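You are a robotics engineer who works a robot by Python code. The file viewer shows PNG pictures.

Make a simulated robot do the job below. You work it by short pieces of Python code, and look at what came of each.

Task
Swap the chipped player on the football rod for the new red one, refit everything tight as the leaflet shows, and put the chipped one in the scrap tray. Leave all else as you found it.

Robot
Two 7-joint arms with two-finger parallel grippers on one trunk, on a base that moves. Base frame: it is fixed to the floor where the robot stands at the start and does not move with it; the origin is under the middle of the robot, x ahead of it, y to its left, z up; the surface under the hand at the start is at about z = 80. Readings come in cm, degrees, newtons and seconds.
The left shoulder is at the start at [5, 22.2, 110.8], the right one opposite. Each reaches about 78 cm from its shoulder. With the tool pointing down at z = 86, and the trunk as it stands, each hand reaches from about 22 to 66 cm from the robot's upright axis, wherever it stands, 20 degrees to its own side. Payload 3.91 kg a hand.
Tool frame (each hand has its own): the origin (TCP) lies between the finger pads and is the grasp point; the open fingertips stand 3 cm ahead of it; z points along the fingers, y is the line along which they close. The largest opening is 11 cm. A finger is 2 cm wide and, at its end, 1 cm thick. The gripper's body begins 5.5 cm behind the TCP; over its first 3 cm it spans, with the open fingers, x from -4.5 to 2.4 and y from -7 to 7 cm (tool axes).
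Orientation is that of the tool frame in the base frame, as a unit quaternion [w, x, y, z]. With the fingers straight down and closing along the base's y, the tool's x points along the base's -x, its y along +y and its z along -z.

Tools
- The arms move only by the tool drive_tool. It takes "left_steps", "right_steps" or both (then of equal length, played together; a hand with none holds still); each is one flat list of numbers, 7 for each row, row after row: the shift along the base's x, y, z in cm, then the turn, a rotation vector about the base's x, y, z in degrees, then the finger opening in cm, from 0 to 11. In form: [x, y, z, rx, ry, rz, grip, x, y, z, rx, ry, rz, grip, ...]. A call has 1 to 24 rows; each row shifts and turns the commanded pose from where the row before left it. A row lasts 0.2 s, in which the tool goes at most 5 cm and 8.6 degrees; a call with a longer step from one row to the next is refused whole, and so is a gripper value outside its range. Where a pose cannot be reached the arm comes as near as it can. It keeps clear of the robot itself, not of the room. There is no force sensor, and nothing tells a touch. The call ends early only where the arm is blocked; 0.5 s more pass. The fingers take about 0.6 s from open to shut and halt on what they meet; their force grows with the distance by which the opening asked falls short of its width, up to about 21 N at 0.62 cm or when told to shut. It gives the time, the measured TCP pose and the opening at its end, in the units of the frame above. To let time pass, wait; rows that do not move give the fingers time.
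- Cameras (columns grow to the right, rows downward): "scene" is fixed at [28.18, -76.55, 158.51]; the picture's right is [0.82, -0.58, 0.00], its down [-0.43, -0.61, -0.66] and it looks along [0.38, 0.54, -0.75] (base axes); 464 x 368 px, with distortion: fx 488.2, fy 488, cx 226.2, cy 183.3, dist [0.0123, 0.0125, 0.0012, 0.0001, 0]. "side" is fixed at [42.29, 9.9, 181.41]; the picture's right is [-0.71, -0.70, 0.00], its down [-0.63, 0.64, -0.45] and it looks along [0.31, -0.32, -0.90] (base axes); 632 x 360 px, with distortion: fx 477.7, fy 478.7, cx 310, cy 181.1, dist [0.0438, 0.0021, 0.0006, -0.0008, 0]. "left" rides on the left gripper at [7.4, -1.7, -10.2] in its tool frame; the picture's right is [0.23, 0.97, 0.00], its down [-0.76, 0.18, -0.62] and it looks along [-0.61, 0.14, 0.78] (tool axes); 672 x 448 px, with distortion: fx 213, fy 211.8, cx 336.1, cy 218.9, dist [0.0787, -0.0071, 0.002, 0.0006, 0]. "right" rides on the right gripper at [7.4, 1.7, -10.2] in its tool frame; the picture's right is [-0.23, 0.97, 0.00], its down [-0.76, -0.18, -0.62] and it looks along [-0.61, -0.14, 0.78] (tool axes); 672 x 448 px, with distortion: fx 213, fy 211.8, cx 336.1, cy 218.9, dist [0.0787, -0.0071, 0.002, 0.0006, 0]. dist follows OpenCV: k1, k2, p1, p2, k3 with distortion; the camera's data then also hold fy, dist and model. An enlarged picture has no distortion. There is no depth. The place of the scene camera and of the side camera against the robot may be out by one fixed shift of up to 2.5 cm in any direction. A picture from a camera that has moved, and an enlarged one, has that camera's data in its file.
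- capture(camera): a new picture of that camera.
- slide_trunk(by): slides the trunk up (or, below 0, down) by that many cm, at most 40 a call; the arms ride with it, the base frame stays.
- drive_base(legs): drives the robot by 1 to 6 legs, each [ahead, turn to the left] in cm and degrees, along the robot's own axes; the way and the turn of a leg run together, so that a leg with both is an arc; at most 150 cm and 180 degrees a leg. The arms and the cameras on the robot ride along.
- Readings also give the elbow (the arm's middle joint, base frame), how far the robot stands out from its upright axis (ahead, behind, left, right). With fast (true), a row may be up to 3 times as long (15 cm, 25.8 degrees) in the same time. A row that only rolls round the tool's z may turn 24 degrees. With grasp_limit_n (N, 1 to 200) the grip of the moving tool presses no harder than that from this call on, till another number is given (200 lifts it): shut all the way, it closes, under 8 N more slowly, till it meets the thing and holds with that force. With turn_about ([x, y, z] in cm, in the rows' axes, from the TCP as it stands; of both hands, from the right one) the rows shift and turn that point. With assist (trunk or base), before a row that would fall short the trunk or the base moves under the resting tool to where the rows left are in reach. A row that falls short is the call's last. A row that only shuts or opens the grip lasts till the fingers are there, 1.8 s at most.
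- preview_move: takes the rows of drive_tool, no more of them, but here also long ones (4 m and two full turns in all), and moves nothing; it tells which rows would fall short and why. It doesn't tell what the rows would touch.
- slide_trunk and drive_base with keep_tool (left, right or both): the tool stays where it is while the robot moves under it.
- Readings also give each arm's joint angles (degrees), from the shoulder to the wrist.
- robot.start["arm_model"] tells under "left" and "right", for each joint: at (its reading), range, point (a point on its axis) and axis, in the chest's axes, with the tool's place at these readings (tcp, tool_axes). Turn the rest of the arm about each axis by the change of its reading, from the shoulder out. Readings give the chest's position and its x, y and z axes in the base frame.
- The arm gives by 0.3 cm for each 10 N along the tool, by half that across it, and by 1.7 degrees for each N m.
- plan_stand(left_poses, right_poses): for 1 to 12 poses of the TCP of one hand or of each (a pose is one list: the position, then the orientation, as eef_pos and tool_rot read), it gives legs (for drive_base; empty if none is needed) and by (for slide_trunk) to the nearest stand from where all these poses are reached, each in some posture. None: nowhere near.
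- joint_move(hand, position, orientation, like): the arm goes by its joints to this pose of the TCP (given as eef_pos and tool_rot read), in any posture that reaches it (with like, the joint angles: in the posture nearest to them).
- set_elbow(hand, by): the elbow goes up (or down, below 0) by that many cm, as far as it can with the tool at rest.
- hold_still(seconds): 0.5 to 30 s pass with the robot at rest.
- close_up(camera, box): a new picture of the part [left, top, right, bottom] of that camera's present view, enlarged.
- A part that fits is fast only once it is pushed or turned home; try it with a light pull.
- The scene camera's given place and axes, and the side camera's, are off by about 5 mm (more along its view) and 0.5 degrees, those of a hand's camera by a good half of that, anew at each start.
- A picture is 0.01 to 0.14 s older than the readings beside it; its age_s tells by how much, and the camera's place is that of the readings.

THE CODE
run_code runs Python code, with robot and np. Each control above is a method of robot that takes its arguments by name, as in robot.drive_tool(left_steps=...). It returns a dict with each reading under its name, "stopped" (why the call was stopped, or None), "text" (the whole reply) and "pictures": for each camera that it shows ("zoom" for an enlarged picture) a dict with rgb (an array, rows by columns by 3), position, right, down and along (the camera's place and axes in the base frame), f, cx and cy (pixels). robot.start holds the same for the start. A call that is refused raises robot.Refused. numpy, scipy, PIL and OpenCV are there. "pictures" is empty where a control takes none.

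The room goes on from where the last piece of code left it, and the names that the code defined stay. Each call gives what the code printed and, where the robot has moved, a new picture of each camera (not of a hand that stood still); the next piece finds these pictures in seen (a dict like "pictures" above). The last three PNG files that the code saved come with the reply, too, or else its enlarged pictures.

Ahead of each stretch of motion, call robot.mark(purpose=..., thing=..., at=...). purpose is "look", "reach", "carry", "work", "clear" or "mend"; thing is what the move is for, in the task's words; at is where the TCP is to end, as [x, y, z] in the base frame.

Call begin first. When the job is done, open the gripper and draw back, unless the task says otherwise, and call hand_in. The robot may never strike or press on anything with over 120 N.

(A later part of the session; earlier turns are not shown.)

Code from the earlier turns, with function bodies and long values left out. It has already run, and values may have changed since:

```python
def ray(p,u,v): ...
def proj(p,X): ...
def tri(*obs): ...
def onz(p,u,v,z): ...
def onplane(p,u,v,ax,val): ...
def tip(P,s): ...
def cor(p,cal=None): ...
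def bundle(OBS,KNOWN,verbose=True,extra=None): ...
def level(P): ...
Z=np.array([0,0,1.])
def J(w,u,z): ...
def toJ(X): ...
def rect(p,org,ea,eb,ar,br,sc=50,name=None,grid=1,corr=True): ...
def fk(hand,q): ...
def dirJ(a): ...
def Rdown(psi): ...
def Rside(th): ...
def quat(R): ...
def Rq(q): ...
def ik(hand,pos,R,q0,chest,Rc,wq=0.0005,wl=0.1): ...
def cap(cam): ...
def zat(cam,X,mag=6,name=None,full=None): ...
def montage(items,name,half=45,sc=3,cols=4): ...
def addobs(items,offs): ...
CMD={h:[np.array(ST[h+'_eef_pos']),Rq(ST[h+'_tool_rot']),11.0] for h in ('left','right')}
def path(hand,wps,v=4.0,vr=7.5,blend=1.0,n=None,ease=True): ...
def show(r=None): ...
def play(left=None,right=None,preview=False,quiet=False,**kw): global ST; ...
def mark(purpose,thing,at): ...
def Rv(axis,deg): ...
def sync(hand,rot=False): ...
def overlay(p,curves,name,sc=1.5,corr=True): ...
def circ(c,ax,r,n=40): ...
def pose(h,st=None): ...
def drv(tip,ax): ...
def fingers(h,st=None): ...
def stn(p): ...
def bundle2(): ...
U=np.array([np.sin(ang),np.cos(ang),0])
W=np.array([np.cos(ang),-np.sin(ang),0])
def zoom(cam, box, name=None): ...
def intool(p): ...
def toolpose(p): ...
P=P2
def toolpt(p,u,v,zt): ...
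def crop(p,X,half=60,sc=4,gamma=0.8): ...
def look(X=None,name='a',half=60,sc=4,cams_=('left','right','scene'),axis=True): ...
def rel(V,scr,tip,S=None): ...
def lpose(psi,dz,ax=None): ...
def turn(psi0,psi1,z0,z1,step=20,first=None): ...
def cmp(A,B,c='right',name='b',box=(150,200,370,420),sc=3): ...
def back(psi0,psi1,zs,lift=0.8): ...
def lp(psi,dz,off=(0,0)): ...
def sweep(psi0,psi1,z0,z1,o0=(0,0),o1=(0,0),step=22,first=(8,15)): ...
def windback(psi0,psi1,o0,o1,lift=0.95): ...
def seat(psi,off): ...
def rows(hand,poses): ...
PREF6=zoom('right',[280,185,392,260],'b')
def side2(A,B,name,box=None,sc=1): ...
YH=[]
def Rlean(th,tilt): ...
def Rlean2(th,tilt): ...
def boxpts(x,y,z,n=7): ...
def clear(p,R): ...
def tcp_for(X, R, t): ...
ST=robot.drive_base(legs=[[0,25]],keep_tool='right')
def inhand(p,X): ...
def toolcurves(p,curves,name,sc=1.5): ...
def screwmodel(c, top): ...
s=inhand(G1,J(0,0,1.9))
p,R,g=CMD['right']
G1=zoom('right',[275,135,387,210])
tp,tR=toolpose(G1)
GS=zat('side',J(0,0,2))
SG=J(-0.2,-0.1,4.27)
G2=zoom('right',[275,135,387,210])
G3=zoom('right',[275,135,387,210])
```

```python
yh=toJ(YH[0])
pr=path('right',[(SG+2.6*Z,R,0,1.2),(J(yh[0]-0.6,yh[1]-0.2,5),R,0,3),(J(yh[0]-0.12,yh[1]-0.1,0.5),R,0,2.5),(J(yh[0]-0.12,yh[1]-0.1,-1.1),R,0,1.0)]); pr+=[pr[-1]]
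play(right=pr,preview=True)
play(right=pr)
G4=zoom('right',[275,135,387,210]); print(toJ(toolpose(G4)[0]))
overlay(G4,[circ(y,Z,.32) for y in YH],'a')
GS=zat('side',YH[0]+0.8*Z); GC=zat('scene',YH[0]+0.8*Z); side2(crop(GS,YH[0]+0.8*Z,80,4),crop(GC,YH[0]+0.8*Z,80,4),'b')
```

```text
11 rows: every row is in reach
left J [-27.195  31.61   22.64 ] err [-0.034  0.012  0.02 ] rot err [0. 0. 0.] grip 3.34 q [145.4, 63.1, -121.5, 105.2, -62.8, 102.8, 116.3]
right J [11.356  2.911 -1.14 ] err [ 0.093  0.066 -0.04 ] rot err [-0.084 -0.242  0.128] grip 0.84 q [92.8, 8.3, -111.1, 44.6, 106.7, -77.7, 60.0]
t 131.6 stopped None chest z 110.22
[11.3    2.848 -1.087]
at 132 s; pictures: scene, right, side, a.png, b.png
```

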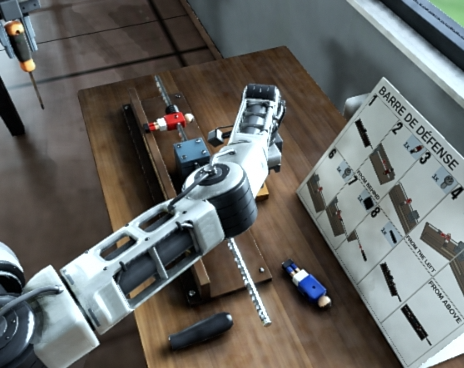

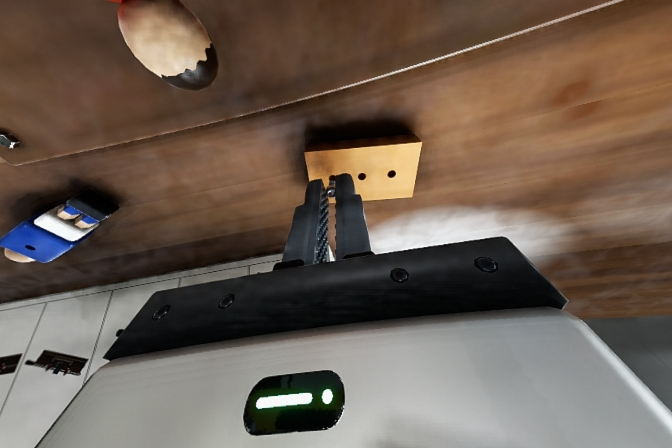

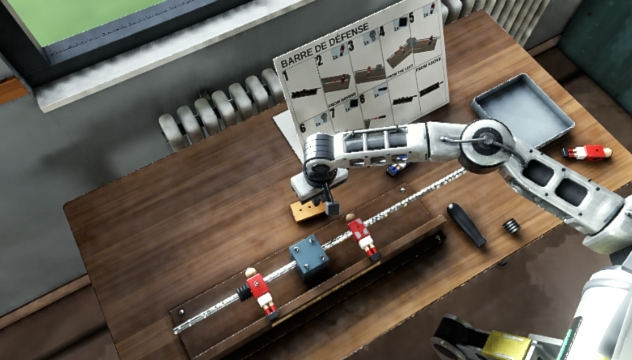

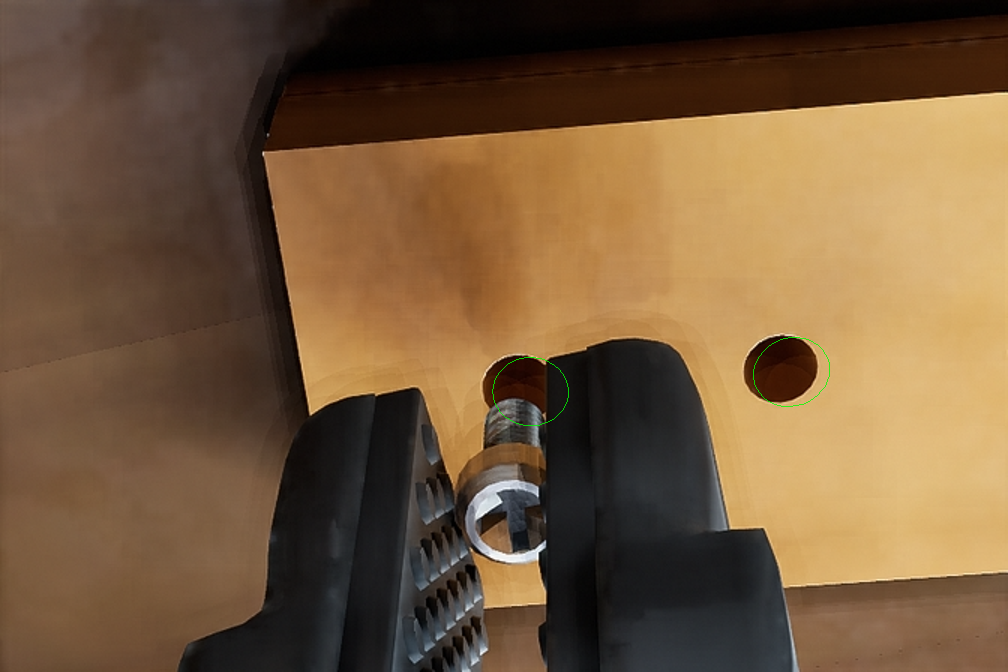

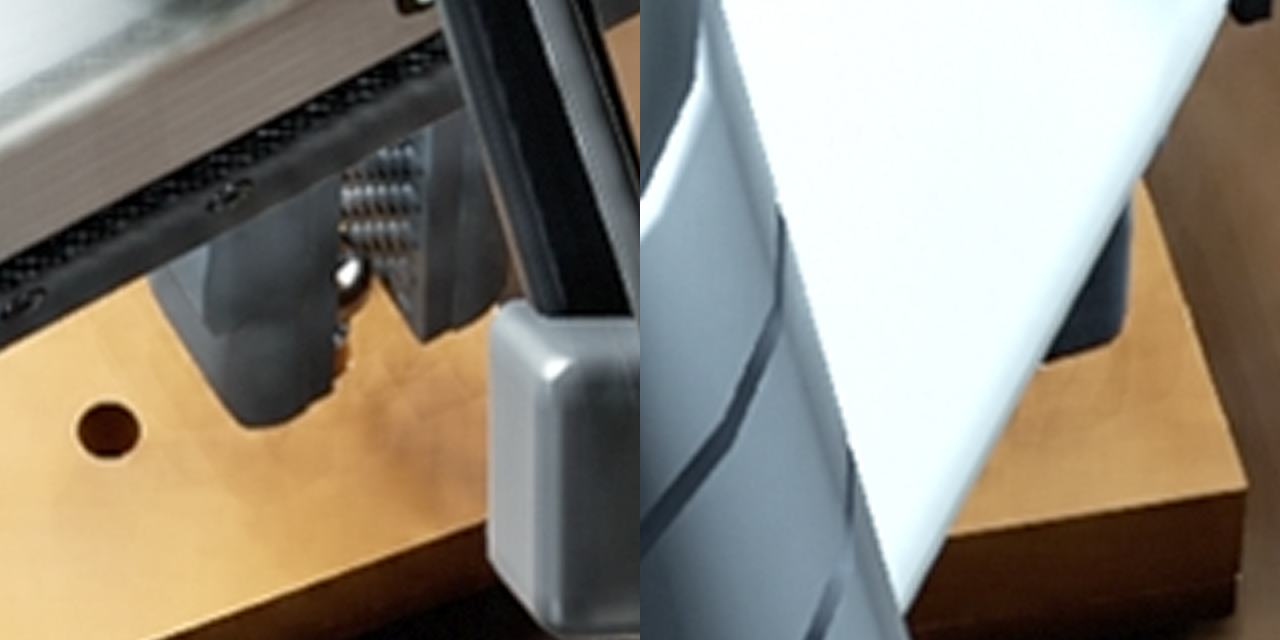

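```python
hd=toolpt(G4,508/1.5,521/1.5,2.45); print('head',hd)
for z in (3.7,3.85,4.0): print('tip',toolpt(G4,513/1.5,424/1.5,z))
for z in (4.45,4.53,4.6): print('hole',toolpt(G4,521/1.5,388/1.5,z),toolpt(G4,781/1.5,368/1.5,z))
print(np.linalg.norm(YH[0]-YH[1]))
toolcurves(G4,screwmodel(hd,2.45),'a');
```

```text
head [-0.001 -0.057  2.45 ]
tip [0.13  0.003 3.7  ]
tip [ 0.051 -0.018  3.85 ]
tip [-0.029 -0.039  4.   ]
hole [0.046 0.045 4.45 ] [-0.277  2.193  4.45 ]
hole [0.006 0.034 4.53 ] [-0.319  2.195  4.53 ]
hole [-0.03   0.025  4.6  ] [-0.356  2.196  4.6  ]
2.202520814878004
at 132 s; pictures: a.png
```

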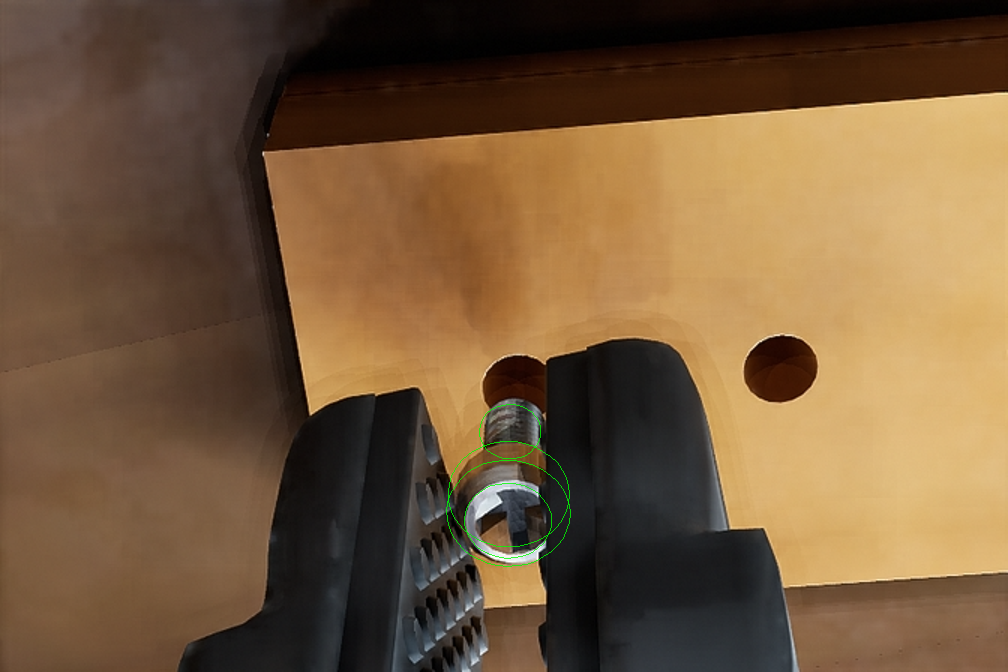

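```python
p,R,g=CMD['right']; d=0.03*W+0.06*U
play(right=[(p+d-0.3*Z,R,0),(p+d-0.6*Z,R,0),(p+d-0.85*Z,R,0)])
G5=zoom('right',[275,135,387,210]); side2(G4,G5,'a',(220,170,580,420),2)
```

```text
left J [-27.195  31.61   22.63 ] err [-0.034  0.012  0.01 ] rot err [0. 0. 0.] grip 3.34 q [145.4, 63.1, -121.5, 105.2, -62.8, 102.8, 116.3]
right J [11.345  2.991 -1.92 ] err [0.052 0.086 0.03 ] rot err [-0.084 -0.242  0.128] grip 0.84 q [91.6, 7.7, -111.0, 43.2, 106.3, -77.2, 59.4]
t 132.5 stopped None chest z 110.22
at 133 s; pictures: scene, right, side, a.png
```

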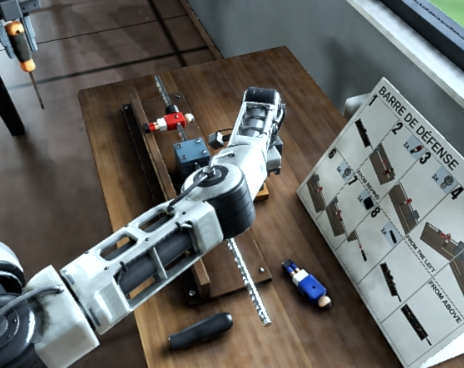

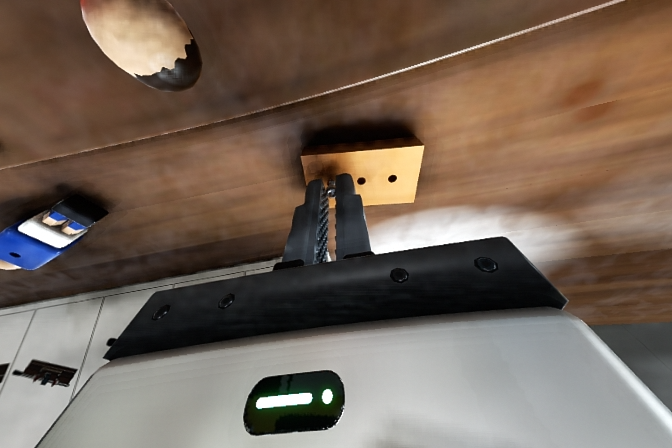

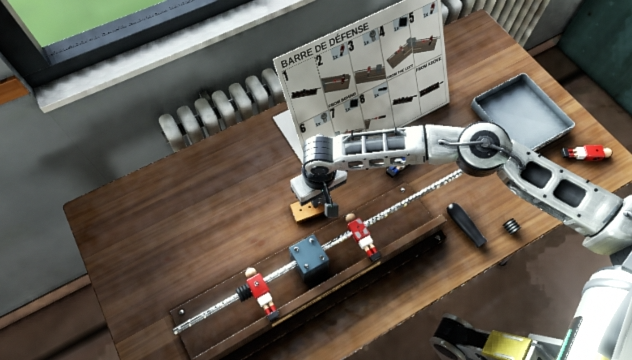

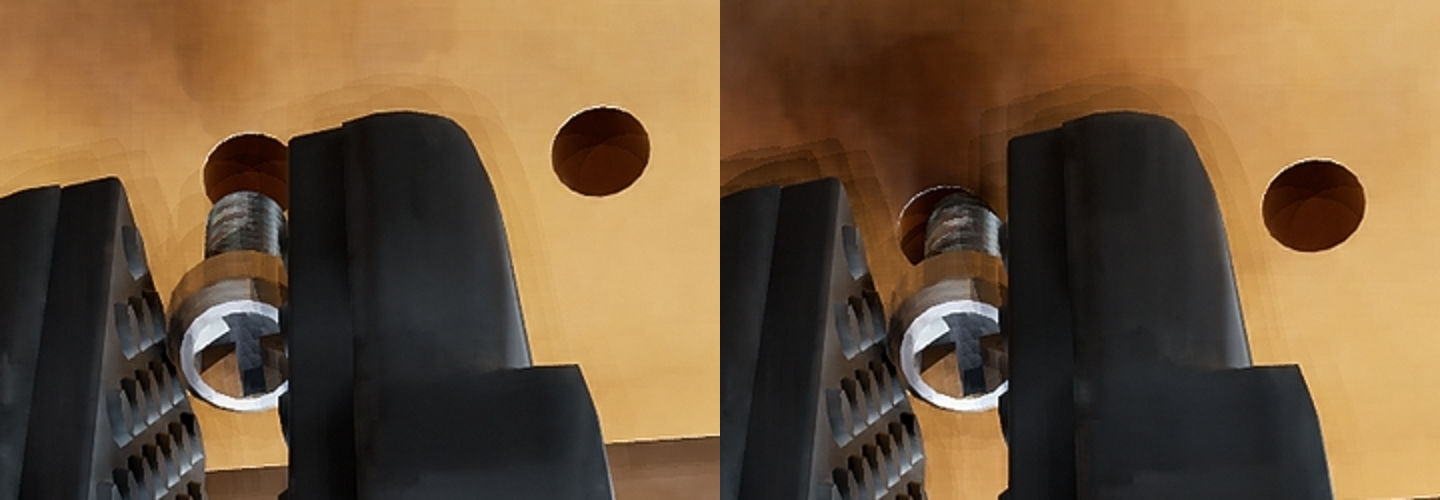

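```python
p,R,g=CMD['right']; d=-0.08*U
play(right=[(p+d,R,0),(p+d-0.2*Z,R,0),(p+d-0.42*Z,R,0),(p+d-0.6*Z,R,0)])
G6=zoom('right',[275,135,387,210]); side2(G5,G6,'a',(220,170,580,420),2)
```

```text
left J [-27.195  31.61   22.63 ] err [-0.034  0.012  0.01 ] rot err [0. 0. 0.] grip 3.34 q [145.4, 63.1, -121.5, 105.2, -62.8, 102.8, 116.3]
right J [11.403  2.851 -2.79 ] err [ 0.11   0.026 -0.24 ] rot err [-0.084 -0.242  0.128] grip 0.84 q [91.0, 7.8, -111.0, 43.3, 106.0, -76.6, 59.4]
t 133.6 stopped None chest z 110.21
at 134 s; pictures: scene, right, side, a.png
```

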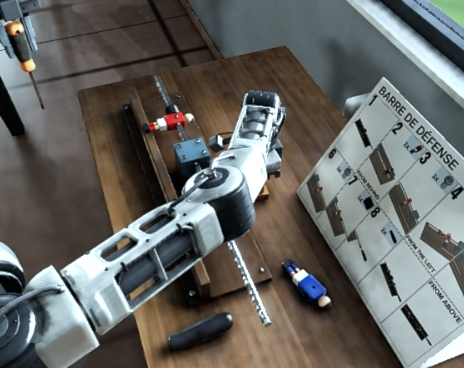

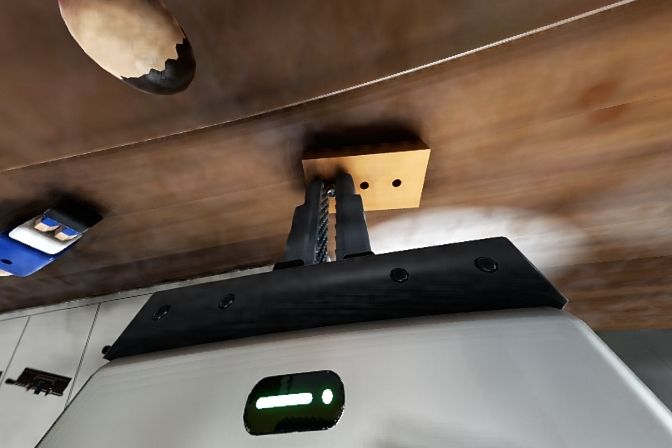

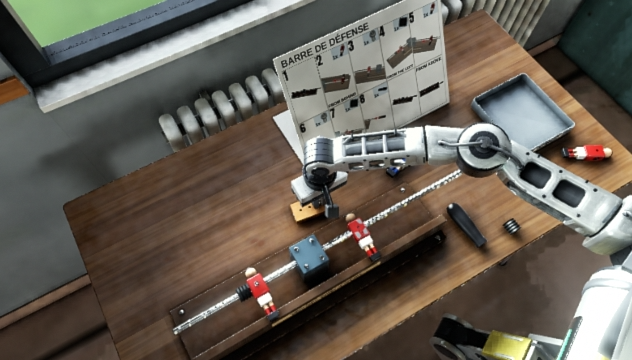

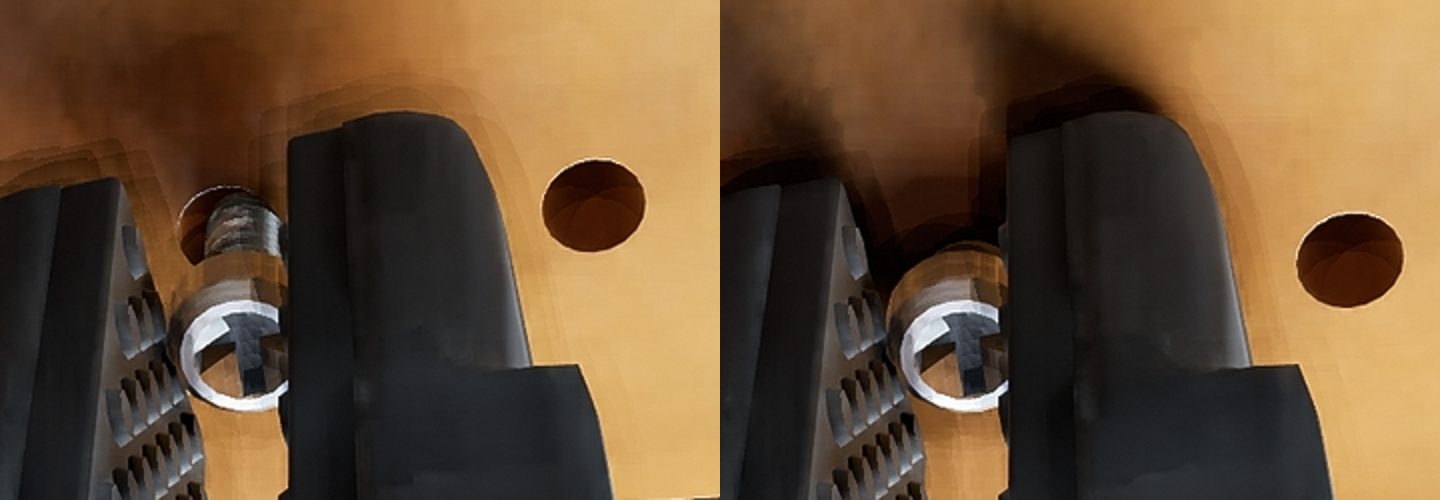

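```python
BLOCKcmd=[np.array(x) for x in CMD['right']]
mark('clear','screw',CMD['right'][0]+3*Z)
p,R,g=CMD['right']
play(right=[(p,R,1.2),(p,R,2.0)],quiet=True)
G7=zoom('right',[275,135,387,210]); side2(G6,G7,'a',(220,170,580,420),2); print(toJ(toolpose(G7)[0]))
mark('reach','chipped player',J(-2.05,0,2.15))
pr=path('right',[(p+2.5*Z,R,2.2,1.8),(J(9.5,2.5,5.6),R,3.5,3.5),(J(-1.0,0,6.0),R,5.2,3.5),(J(-2.15,-0.08,5.0),R,5.2,2),(J(-2.15,-0.08,2.15),R,4.6,1.6)]); pr+=[pr[-1]]
play(right=pr)
b6=zoom('right',[280,185,392,260]); side2(PREF6,b6,'b')
```

```text
[11.278  2.948 -2.592]
left J [-27.195  31.61   22.64 ] err [-0.034  0.012  0.02 ] rot err [0. 0. 0.] grip 3.34 q [145.3, 63.2, -121.6, 105.5, -62.9, 102.6, 116.3]
right J [-2.001 -0.02   2.2  ] err [0.149 0.06  0.05 ] rot err [ 0.144 -0.212  0.113] grip 4.59 q [103.8, 22.1, -111.8, 91.7, 102.6, -73.4, 91.3]
t 137.4 stopped None chest z 110.39
at 137 s; pictures: scene, right, side, a.png, b.png
```

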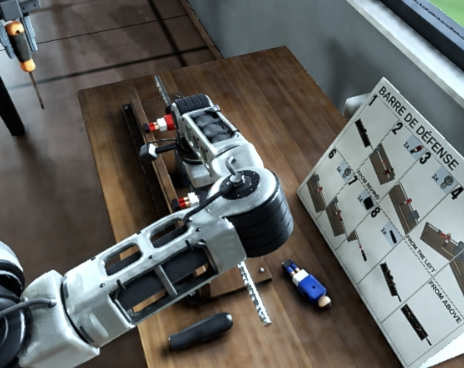

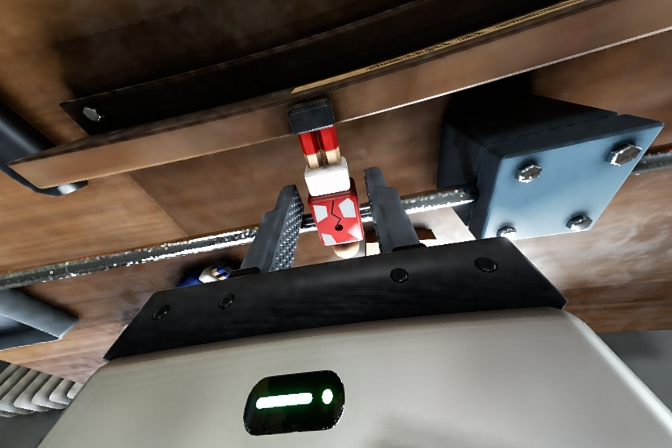

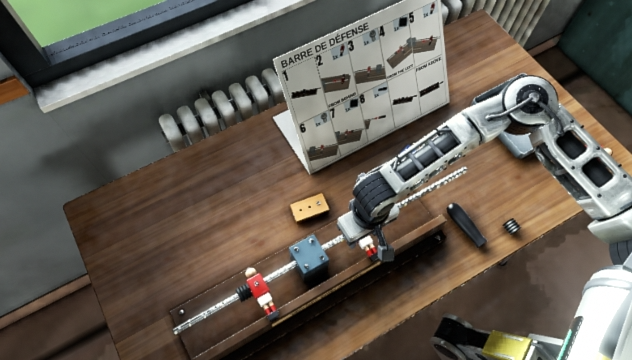

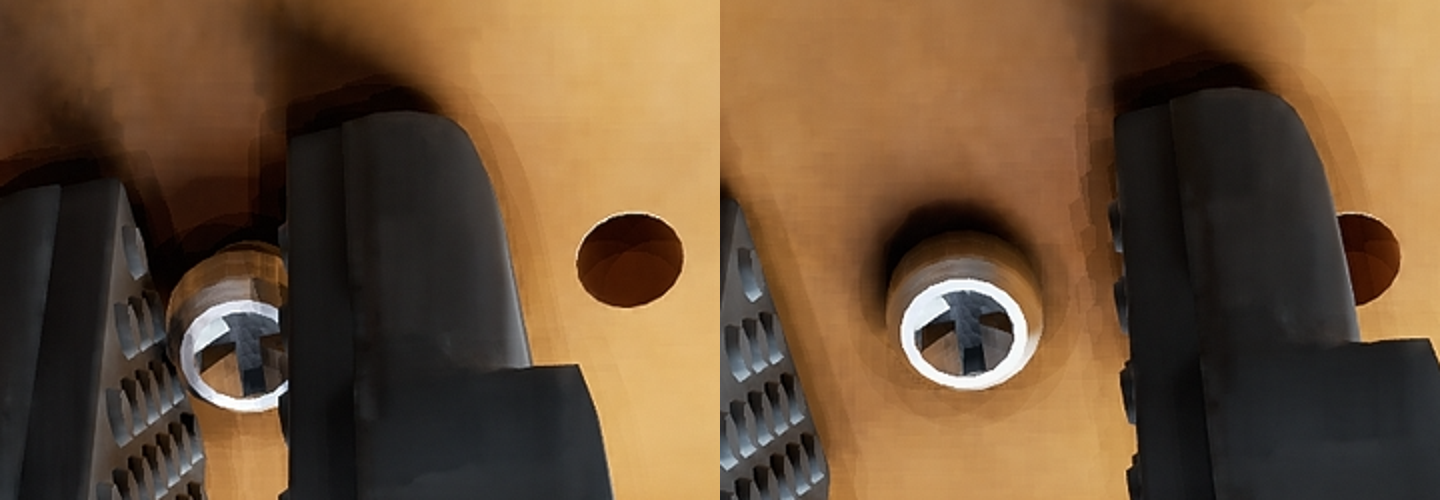

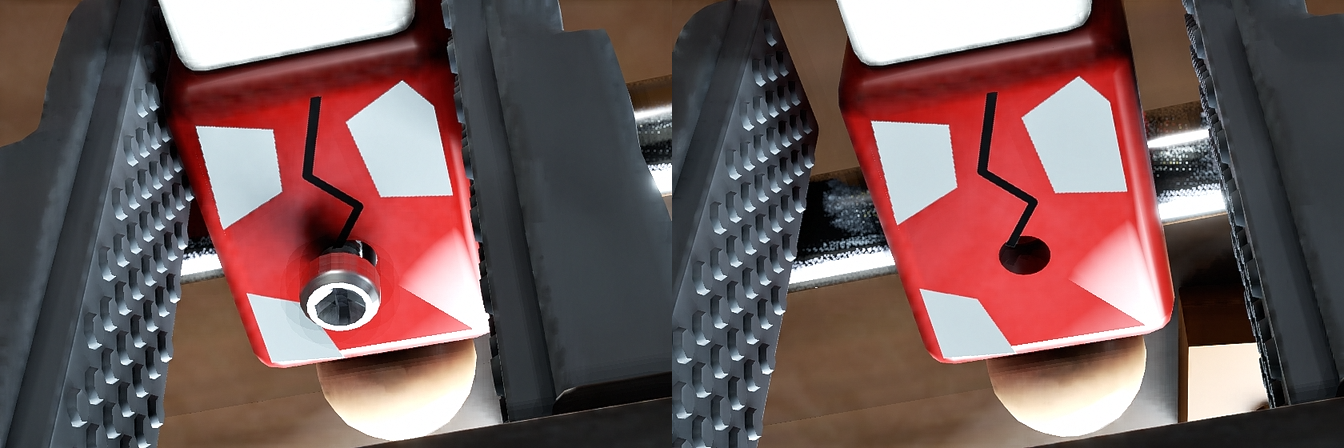

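```python
p,R,g=CMD['right']
play(right=[(p,R,0)])
PREF6b=zoom('right',[280,185,392,260],'a'); PREFb=zoom('right',[250,90,430,270]); PREFwb=zoom('right',[430,95,660,250]); PREFcmd=[np.array(x) for x in CMD['right']]
print(toJ(toolpose(PREF6b)[0]))
RT=Rv(U,2.0); AXP=J(-0.15,0,-0.05)
def onrod(u,RT_=RT,base=None):
    b=PREFcmd[0] if base is None else base
    return AXP+RT_@(b-AXP)+u*U, RT_@PREFcmd[1]
pr=path('right',[onrod(-1.5)+(0,0.8),onrod(-27)+(0,2.2),onrod(-31.2)+(0,1.5)])
play(right=pr,preview=True)
play(right=path('right',[onrod(-31.2)+(0,),(J(-11,-44.5,-4.1),Rdown(180),0),(J(-11,-44.5,3),Rdown(180),0),(J(-9,-60,3),Rdown(61),0),(J(-9,-60,-4.1),Rdown(61),0),(J(-9,-60,3),Rdown(61),0),(J(-2,-34,2),Rdown(180),0),(J(-2,0,2),Rdown(180),0)]),preview=True)
```

```text
left J [-27.195  31.61   22.63 ] err [-0.034  0.012  0.01 ] rot err [0. 0. 0.] grip 3.34 q [145.3, 63.2, -121.6, 105.5, -62.9, 102.6, 116.3]
right J [-2.02  -0.025  2.1  ] err [ 0.13   0.055 -0.05 ] rot err [ 0.272 -0.311  0.113] grip 3.13 q [103.8, 22.2, -111.8, 91.9, 102.5, -73.4, 91.4]
t 138.3 stopped None chest z 110.39
[-2.153 -0.074  2.225]
18 rows: every row is in reach
59 rows: every row is in reach
at 138 s; pictures: scene, right, side, a.png
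```

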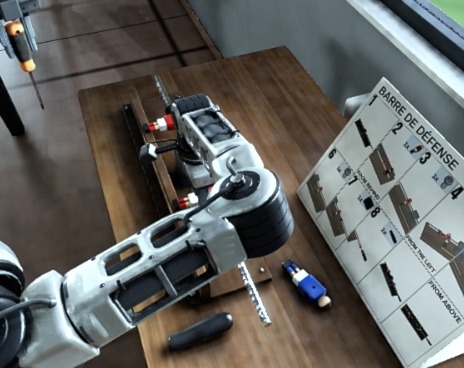

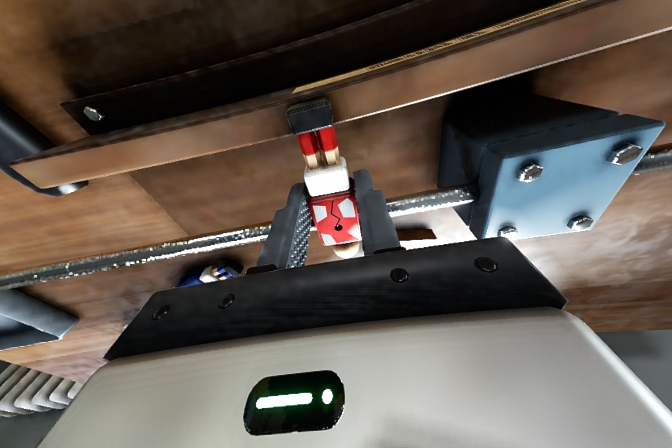

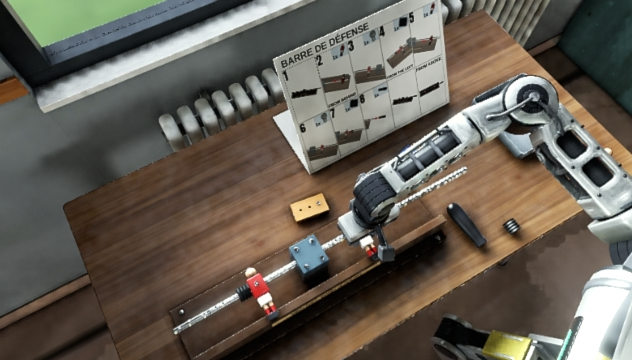

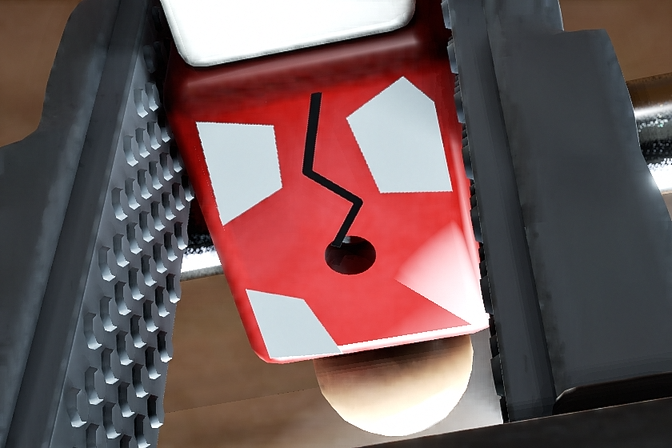

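```python
PRODref=zoom('right',[60,150,480,300])
mark('work','chipped player',onrod(-31.2)[0])
play(right=pr)
POFF=zoom('right',[250,130,430,270],'a'); POFF6=zoom('right',[280,185,392,260]); side2(PREF6b,POFF6,'b')
RHS=zat('side',J(0,0,.6)); RHC=zat('scene',J(0,0,.6)); rect(RHS,J(0,0,.65),U,W,(2,-2),(1.5,-1.5),200,'c',grid=.5);
```

```text
left J [-27.195  31.61   22.63 ] err [-0.034  0.012  0.01 ] rot err [0. 0. 0.] grip 3.34 q [145.3, 63.3, -121.6, 105.4, -62.9, 102.6, 116.3]
right J [ -2.133 -31.164   2.06 ] err [-0.061  0.116 -0.158] rot err [-0.013 -0.152 -0.   ] grip 3.13 q [114.6, 85.2, -119.6, 124.2, 90.4, -85.5, 64.4]
t 142.4 stopped None chest z 110.39
at 142 s; pictures: scene, right, side, a.png, b.png, c.png
```

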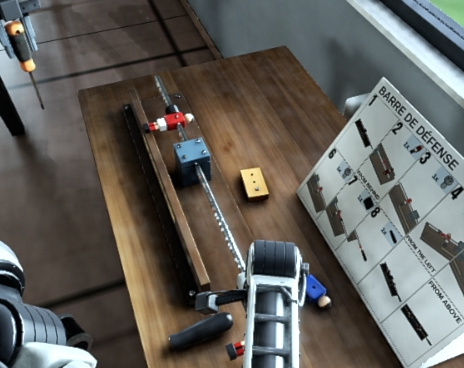

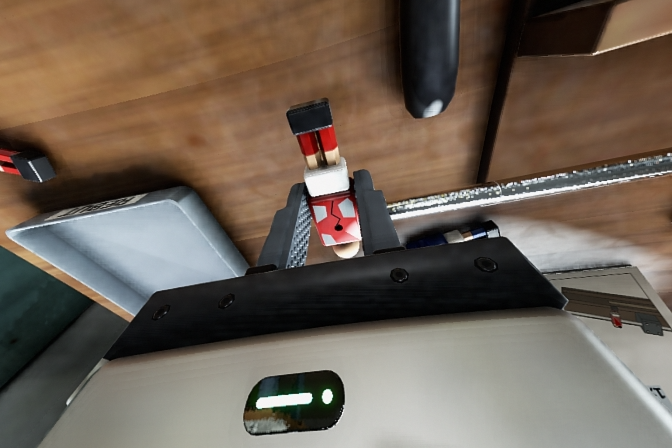

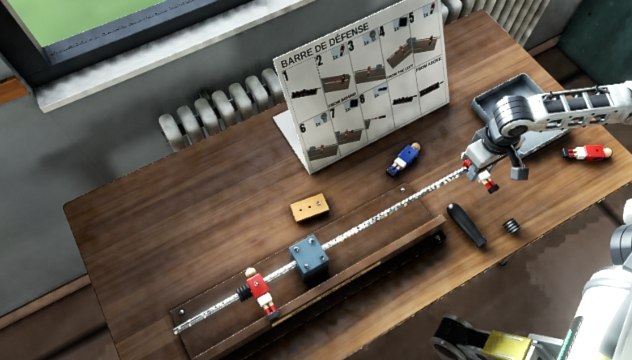

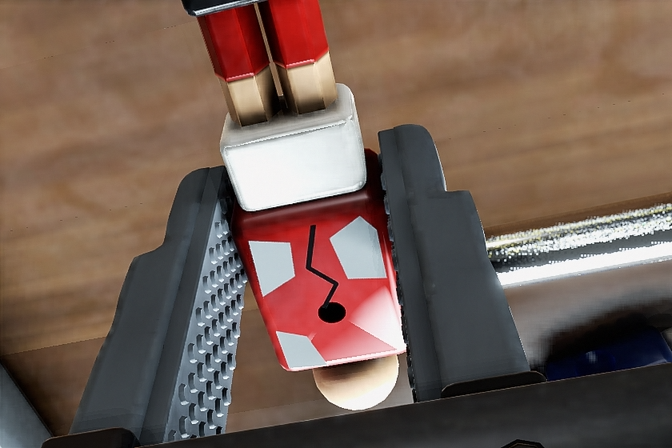

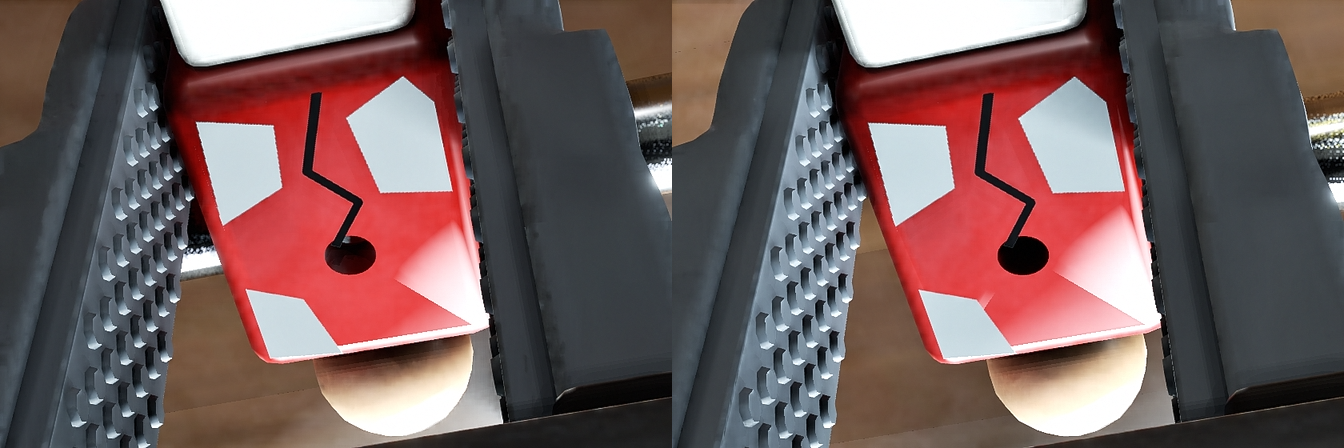

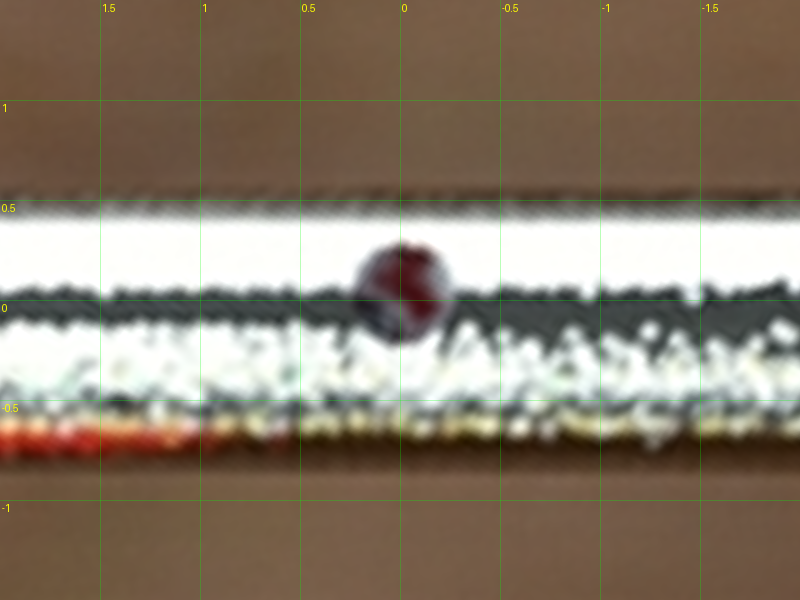

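```python
POFFS=zat('side',J(0,-29.5,0),6,'b'); POFFcmd=[np.array(x) for x in CMD['right']]; PRODoff=zoom('right',[360,150,672,300])
PK=J(-11.3,-44.8,-4.05)
mark('carry','chipped player',PK)
pr=path('right',[(CMD['right'][0]-1.5*U,None,0,2),(J(-9.5,-42.5,1.0),Rdown(180),0,3.5),(PK+1.2*Z,Rdown(180),0,2.5),(PK,Rdown(180),0,0.7)]); pr+=[pr[-1]]
play(right=pr)
k1=zoom('right',[280,185,392,260]); print(toJ(toolpose(k1)[0]))
p,R,g=CMD['right']
mark('clear','chipped player',PK+6*Z)
play(right=[(p,R,3.4),(p,R,4.8)])
k2=zoom('right',[280,185,392,260]); side2(k1,k2,'a'); print(toJ(toolpose(k2)[0])); PKcmd=[np.array(x) for x in CMD['right']]; PKpic=zoom('right',[250,90,430,270])
```

```text
left J [-27.214  31.605  22.64 ] err [-0.053  0.006  0.02 ] rot err [0. 0. 0.] grip 3.34 q [145.1, 63.4, -121.7, 105.8, -63.2, 102.3, 116.4]
right J [-11.245 -44.831  -4.06 ] err [ 0.055 -0.031 -0.01 ] rot err [-0.099 -0.129 -0.114] grip 3.13 q [110.4, 128.3, -120.9, 134.8, 70.7, -88.6, 36.2]
t 144.6 stopped None chest z 110.74
[-11.3  -44.92  -3.92]
left J [-27.195  31.61   22.64 ] err [-0.034  0.012  0.02 ] rot err [0. 0. 0.] grip 3.34 q [145.3, 63.3, -121.6, 105.5, -63.0, 102.5, 116.3]
right J [-11.26  -44.814  -4.06 ] err [ 0.04  -0.014 -0.01 ] rot err [ 0.015 -0.114 -0.114] grip 4.82 q [111.0, 128.7, -120.7, 135.1, 70.8, -89.3, 36.0]
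t 145.2 stopped None chest z 110.54
[-11.31  -44.906  -3.914]
at 145 s; pictures: scene, right, side, b.png, a.png
```

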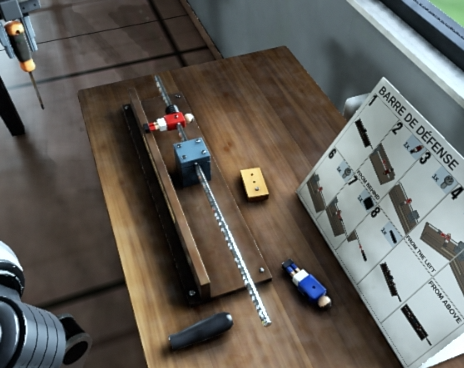

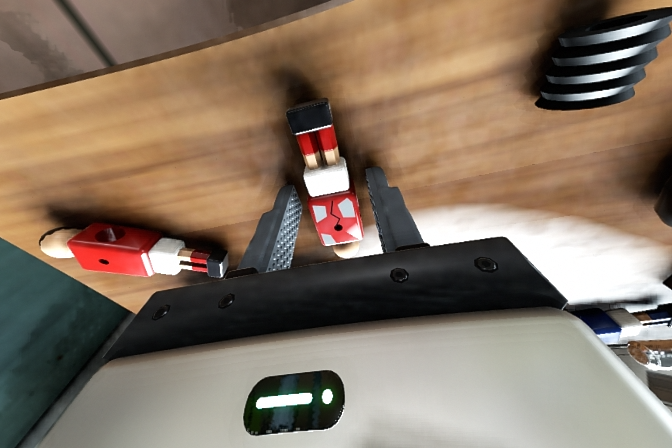

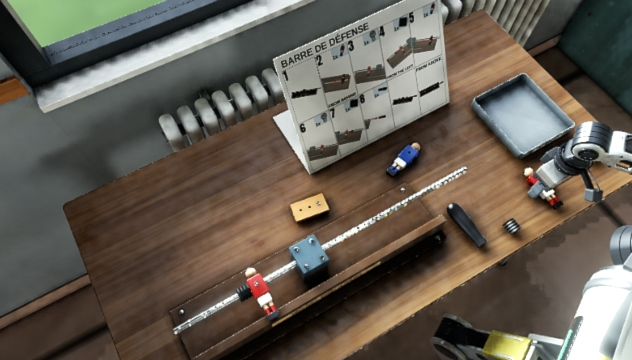

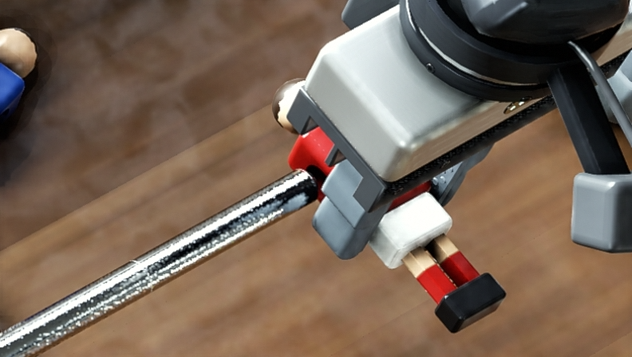

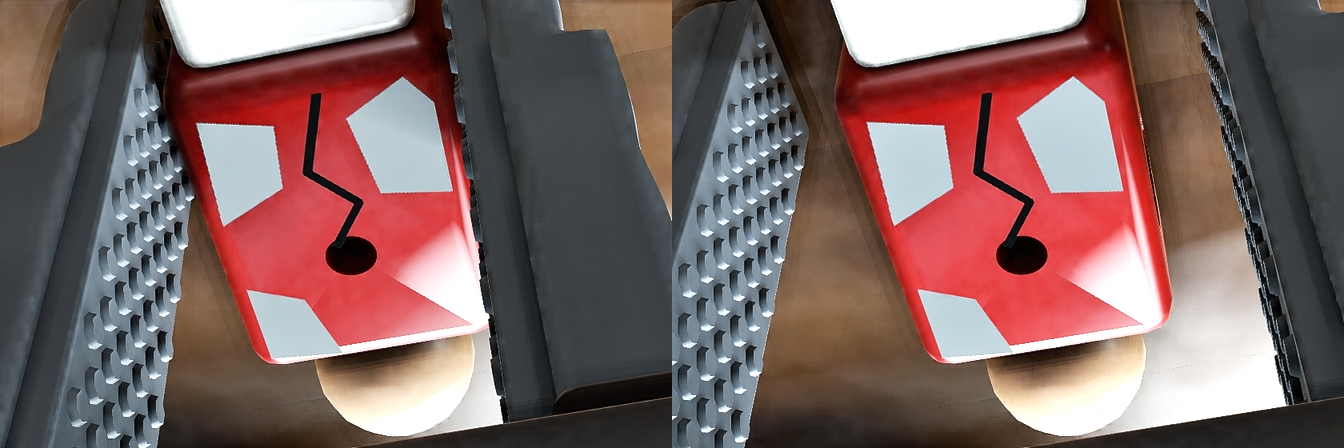

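```python
nh=toJ(P['newhole']); PSN=60.8
NG=J(nh[0],nh[1],-4.05)+2.1*dirJ(PSN)
mark('reach','new red player',NG)
pr=path('right',[(PK+4.2*Z,Rdown(180),5.0,2.5),(NG+5.2*Z,Rdown(PSN+8),5.2),(NG+3.2*Z,Rdown(PSN),5.2,2)]); pr+=[pr[-1]]
play(right=pr,preview=True)
play(right=pr)
N1=zoom('right',[250,70,430,250]); tp,tR=toolpose(N1); print(toJ(tp))
rect(intool(N1),np.array([0,0,4.15]),np.array([0,1.,0]),np.array([1.,0,0]),(-4,4),(7,-6),60,'a');
```

```text
20 rows: every row is in reach
left J [-27.192  31.6    22.63 ] err [-0.032  0.002  0.01 ] rot err [0. 0. 0.] grip 3.34 q [145.2, 63.4, -121.7, 105.7, -63.1, 102.3, 116.4]
right J [ -9.121 -60.     -0.8  ] err [-0.006  0.108  0.05 ] rot err [ 0.09   0.07  -0.201] grip 5.12 q [106.4, 132.0, -104.0, 109.2, 79.3, -92.2, 123.9]
t 149.3 stopped None chest z 110.56
[ -8.991 -60.06   -1.059]
at 149 s; pictures: scene, right, side, a.png
```

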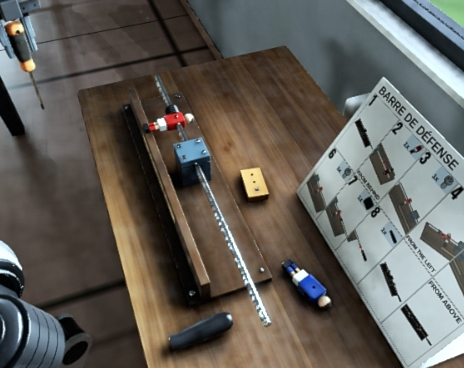

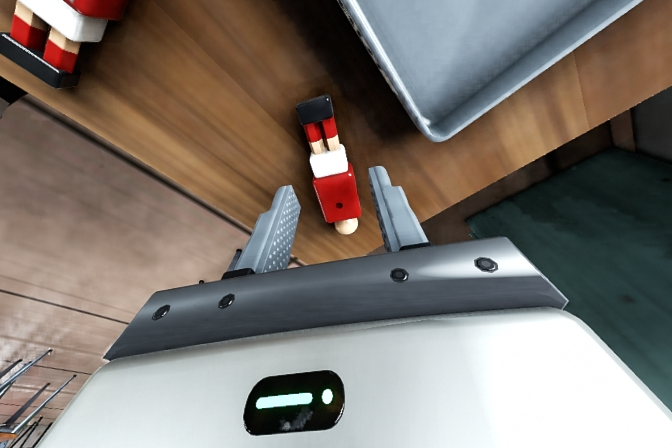

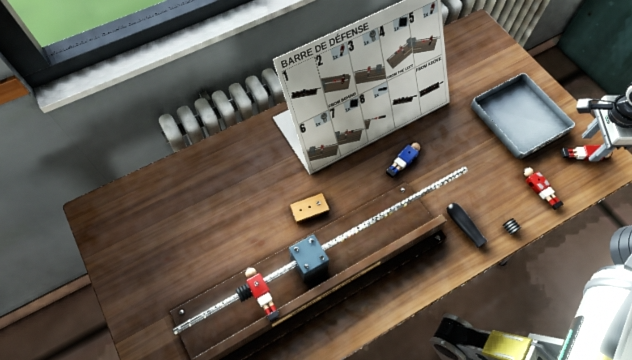

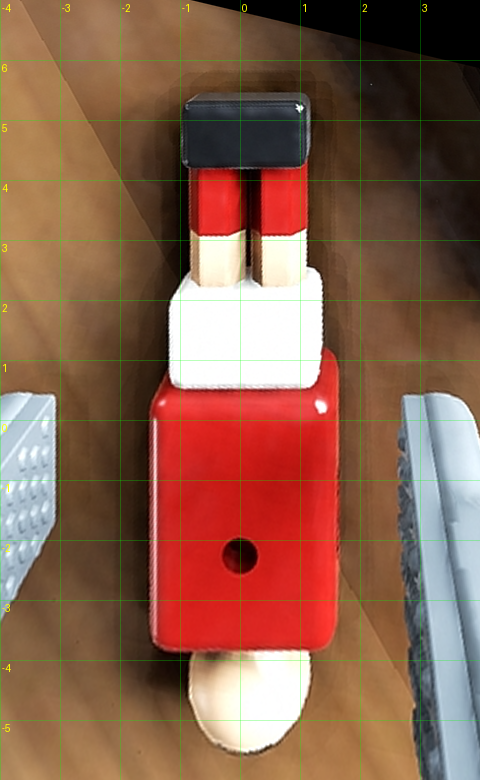

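```python
href=toolpt(k2,350,256,0.98); print(href)
dx=-2.25-href[0]
NG2=NG+dx*dirJ(PSN)
R=Rdown(PSN)
play(right=[(NG2+2.0*Z,R,5),(NG2+0.8*Z,R,4.8),(NG2+0.15*Z,R,4.6),(NG2,R,4.6),(NG2,R,4.6)])
n2=zoom('right',[280,185,392,260]); side2(k2,n2,'a'); print(toJ(toolpose(n2)[0]))
```

```text
[-1.913 -0.037  0.98 ]
left J [-27.195  31.61   22.63 ] err [-0.034  0.012  0.01 ] rot err [0. 0. 0.] grip 3.34 q [145.2, 63.4, -121.7, 105.7, -63.1, 102.4, 116.4]
right J [ -9.087 -60.281  -4.03 ] err [0.193 0.122 0.02 ] rot err [ 0.09   0.07  -0.095] grip 4.56 q [106.6, 132.0, -109.8, 107.2, 77.3, -86.6, 123.0]
t 150.5 stopped None chest z 110.55
[ -9.067 -60.362  -4.037]
at 151 s; pictures: scene, right, side, a.png
```

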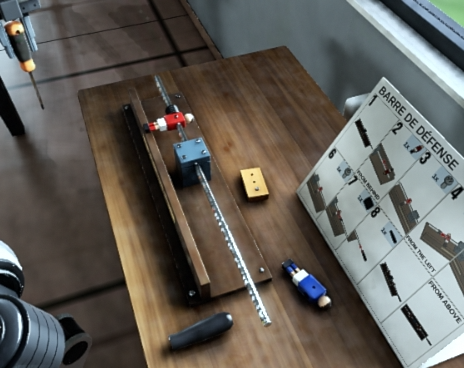

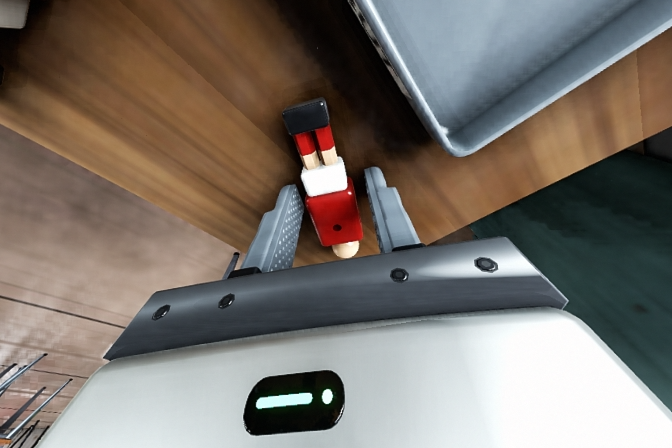

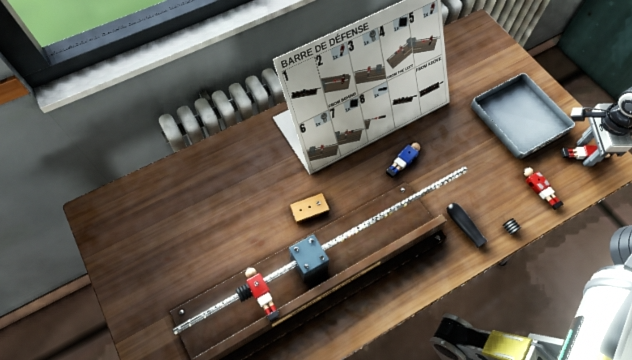

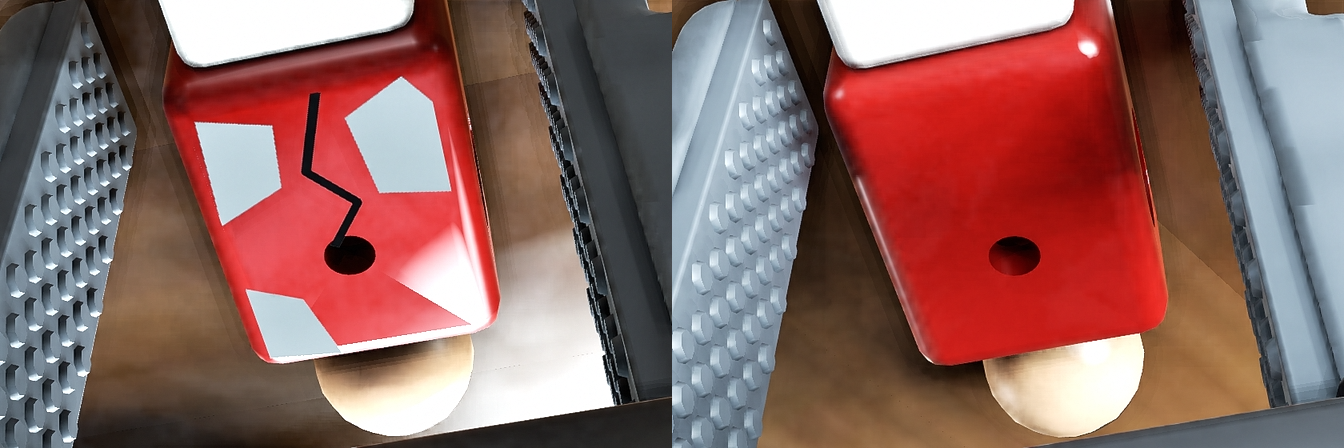

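```python
play(right=[(NG2,R,0)],quiet=True)
n3=zoom('right',[280,185,392,260])
PRE=POFFcmd[0]-0.3*U
mark('carry','new red player',PRE)
pr=path('right',[(NG2+6.3*Z,R,0,2.5),(J(-8,-47,3.0),Rdown(125),0),(PRE-3.0*U,POFFcmd[1],0),(PRE,POFFcmd[1],0,1.2)]); pr+=[pr[-1]]
T=np.array([[x,y,2.15] for x in (-6.1,5.6) for y in (-1.6,1.6)])
print([toJ(p+T@R_.T)[:,1].max().round(1) for p,R_,g in pr])
play(right=pr,preview=True)
play(right=pr)
n4=zoom('right',[280,185,392,260]); side2(POFF6,n4,'a')
NS=zat('side',J(0,-29.5,0),6); side2(crop(POFFS,J(0,-29.5,0),70,5),crop(NS,J(0,-29.5,0),70,5),'b')
nr=zoom('right',[360,150,672,300]); side2(PRODoff,nr,'c')
```

```text
[np.float64(-54.7), np.float64(-54.7), np.float64(-54.5), np.float64(-53.1), np.float64(-51.5), np.float64(-50.0), np.float64(-48.6), np.float64(-46.9), np.float64(-45.3), np.float64(-43.8), np.float64(-42.3), np.float64(-41.0), np.float64(-39.6), np.float64(-38.3), np.float64(-37.1), np.float64(-36.0), np.float64(-34.9), np.float64(-33.9), np.float64(-32.9), np.float64(-31.8), np.float64(-30.6), np.float64(-30.0), np.float64(-30.0)]
23 rows: every row is in reach
left J [-27.178  31.625  22.62 ] err [-0.017  0.026  0.   ] rot err [0. 0. 0.] grip 3.34 q [145.3, 63.3, -121.6, 105.5, -63.0, 102.5, 116.3]
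right J [ -1.985 -31.487   2.07 ] err [ 0.087  0.093 -0.148] rot err [ 0.112 -0.251 -0.23 ] grip 3.13 q [99.4, 86.6, -103.5, 124.0, 89.8, -87.0, 63.6]
t 155.8 stopped None chest z 110.41
at 156 s; pictures: scene, right, side, a.png, b.png, c.png
```

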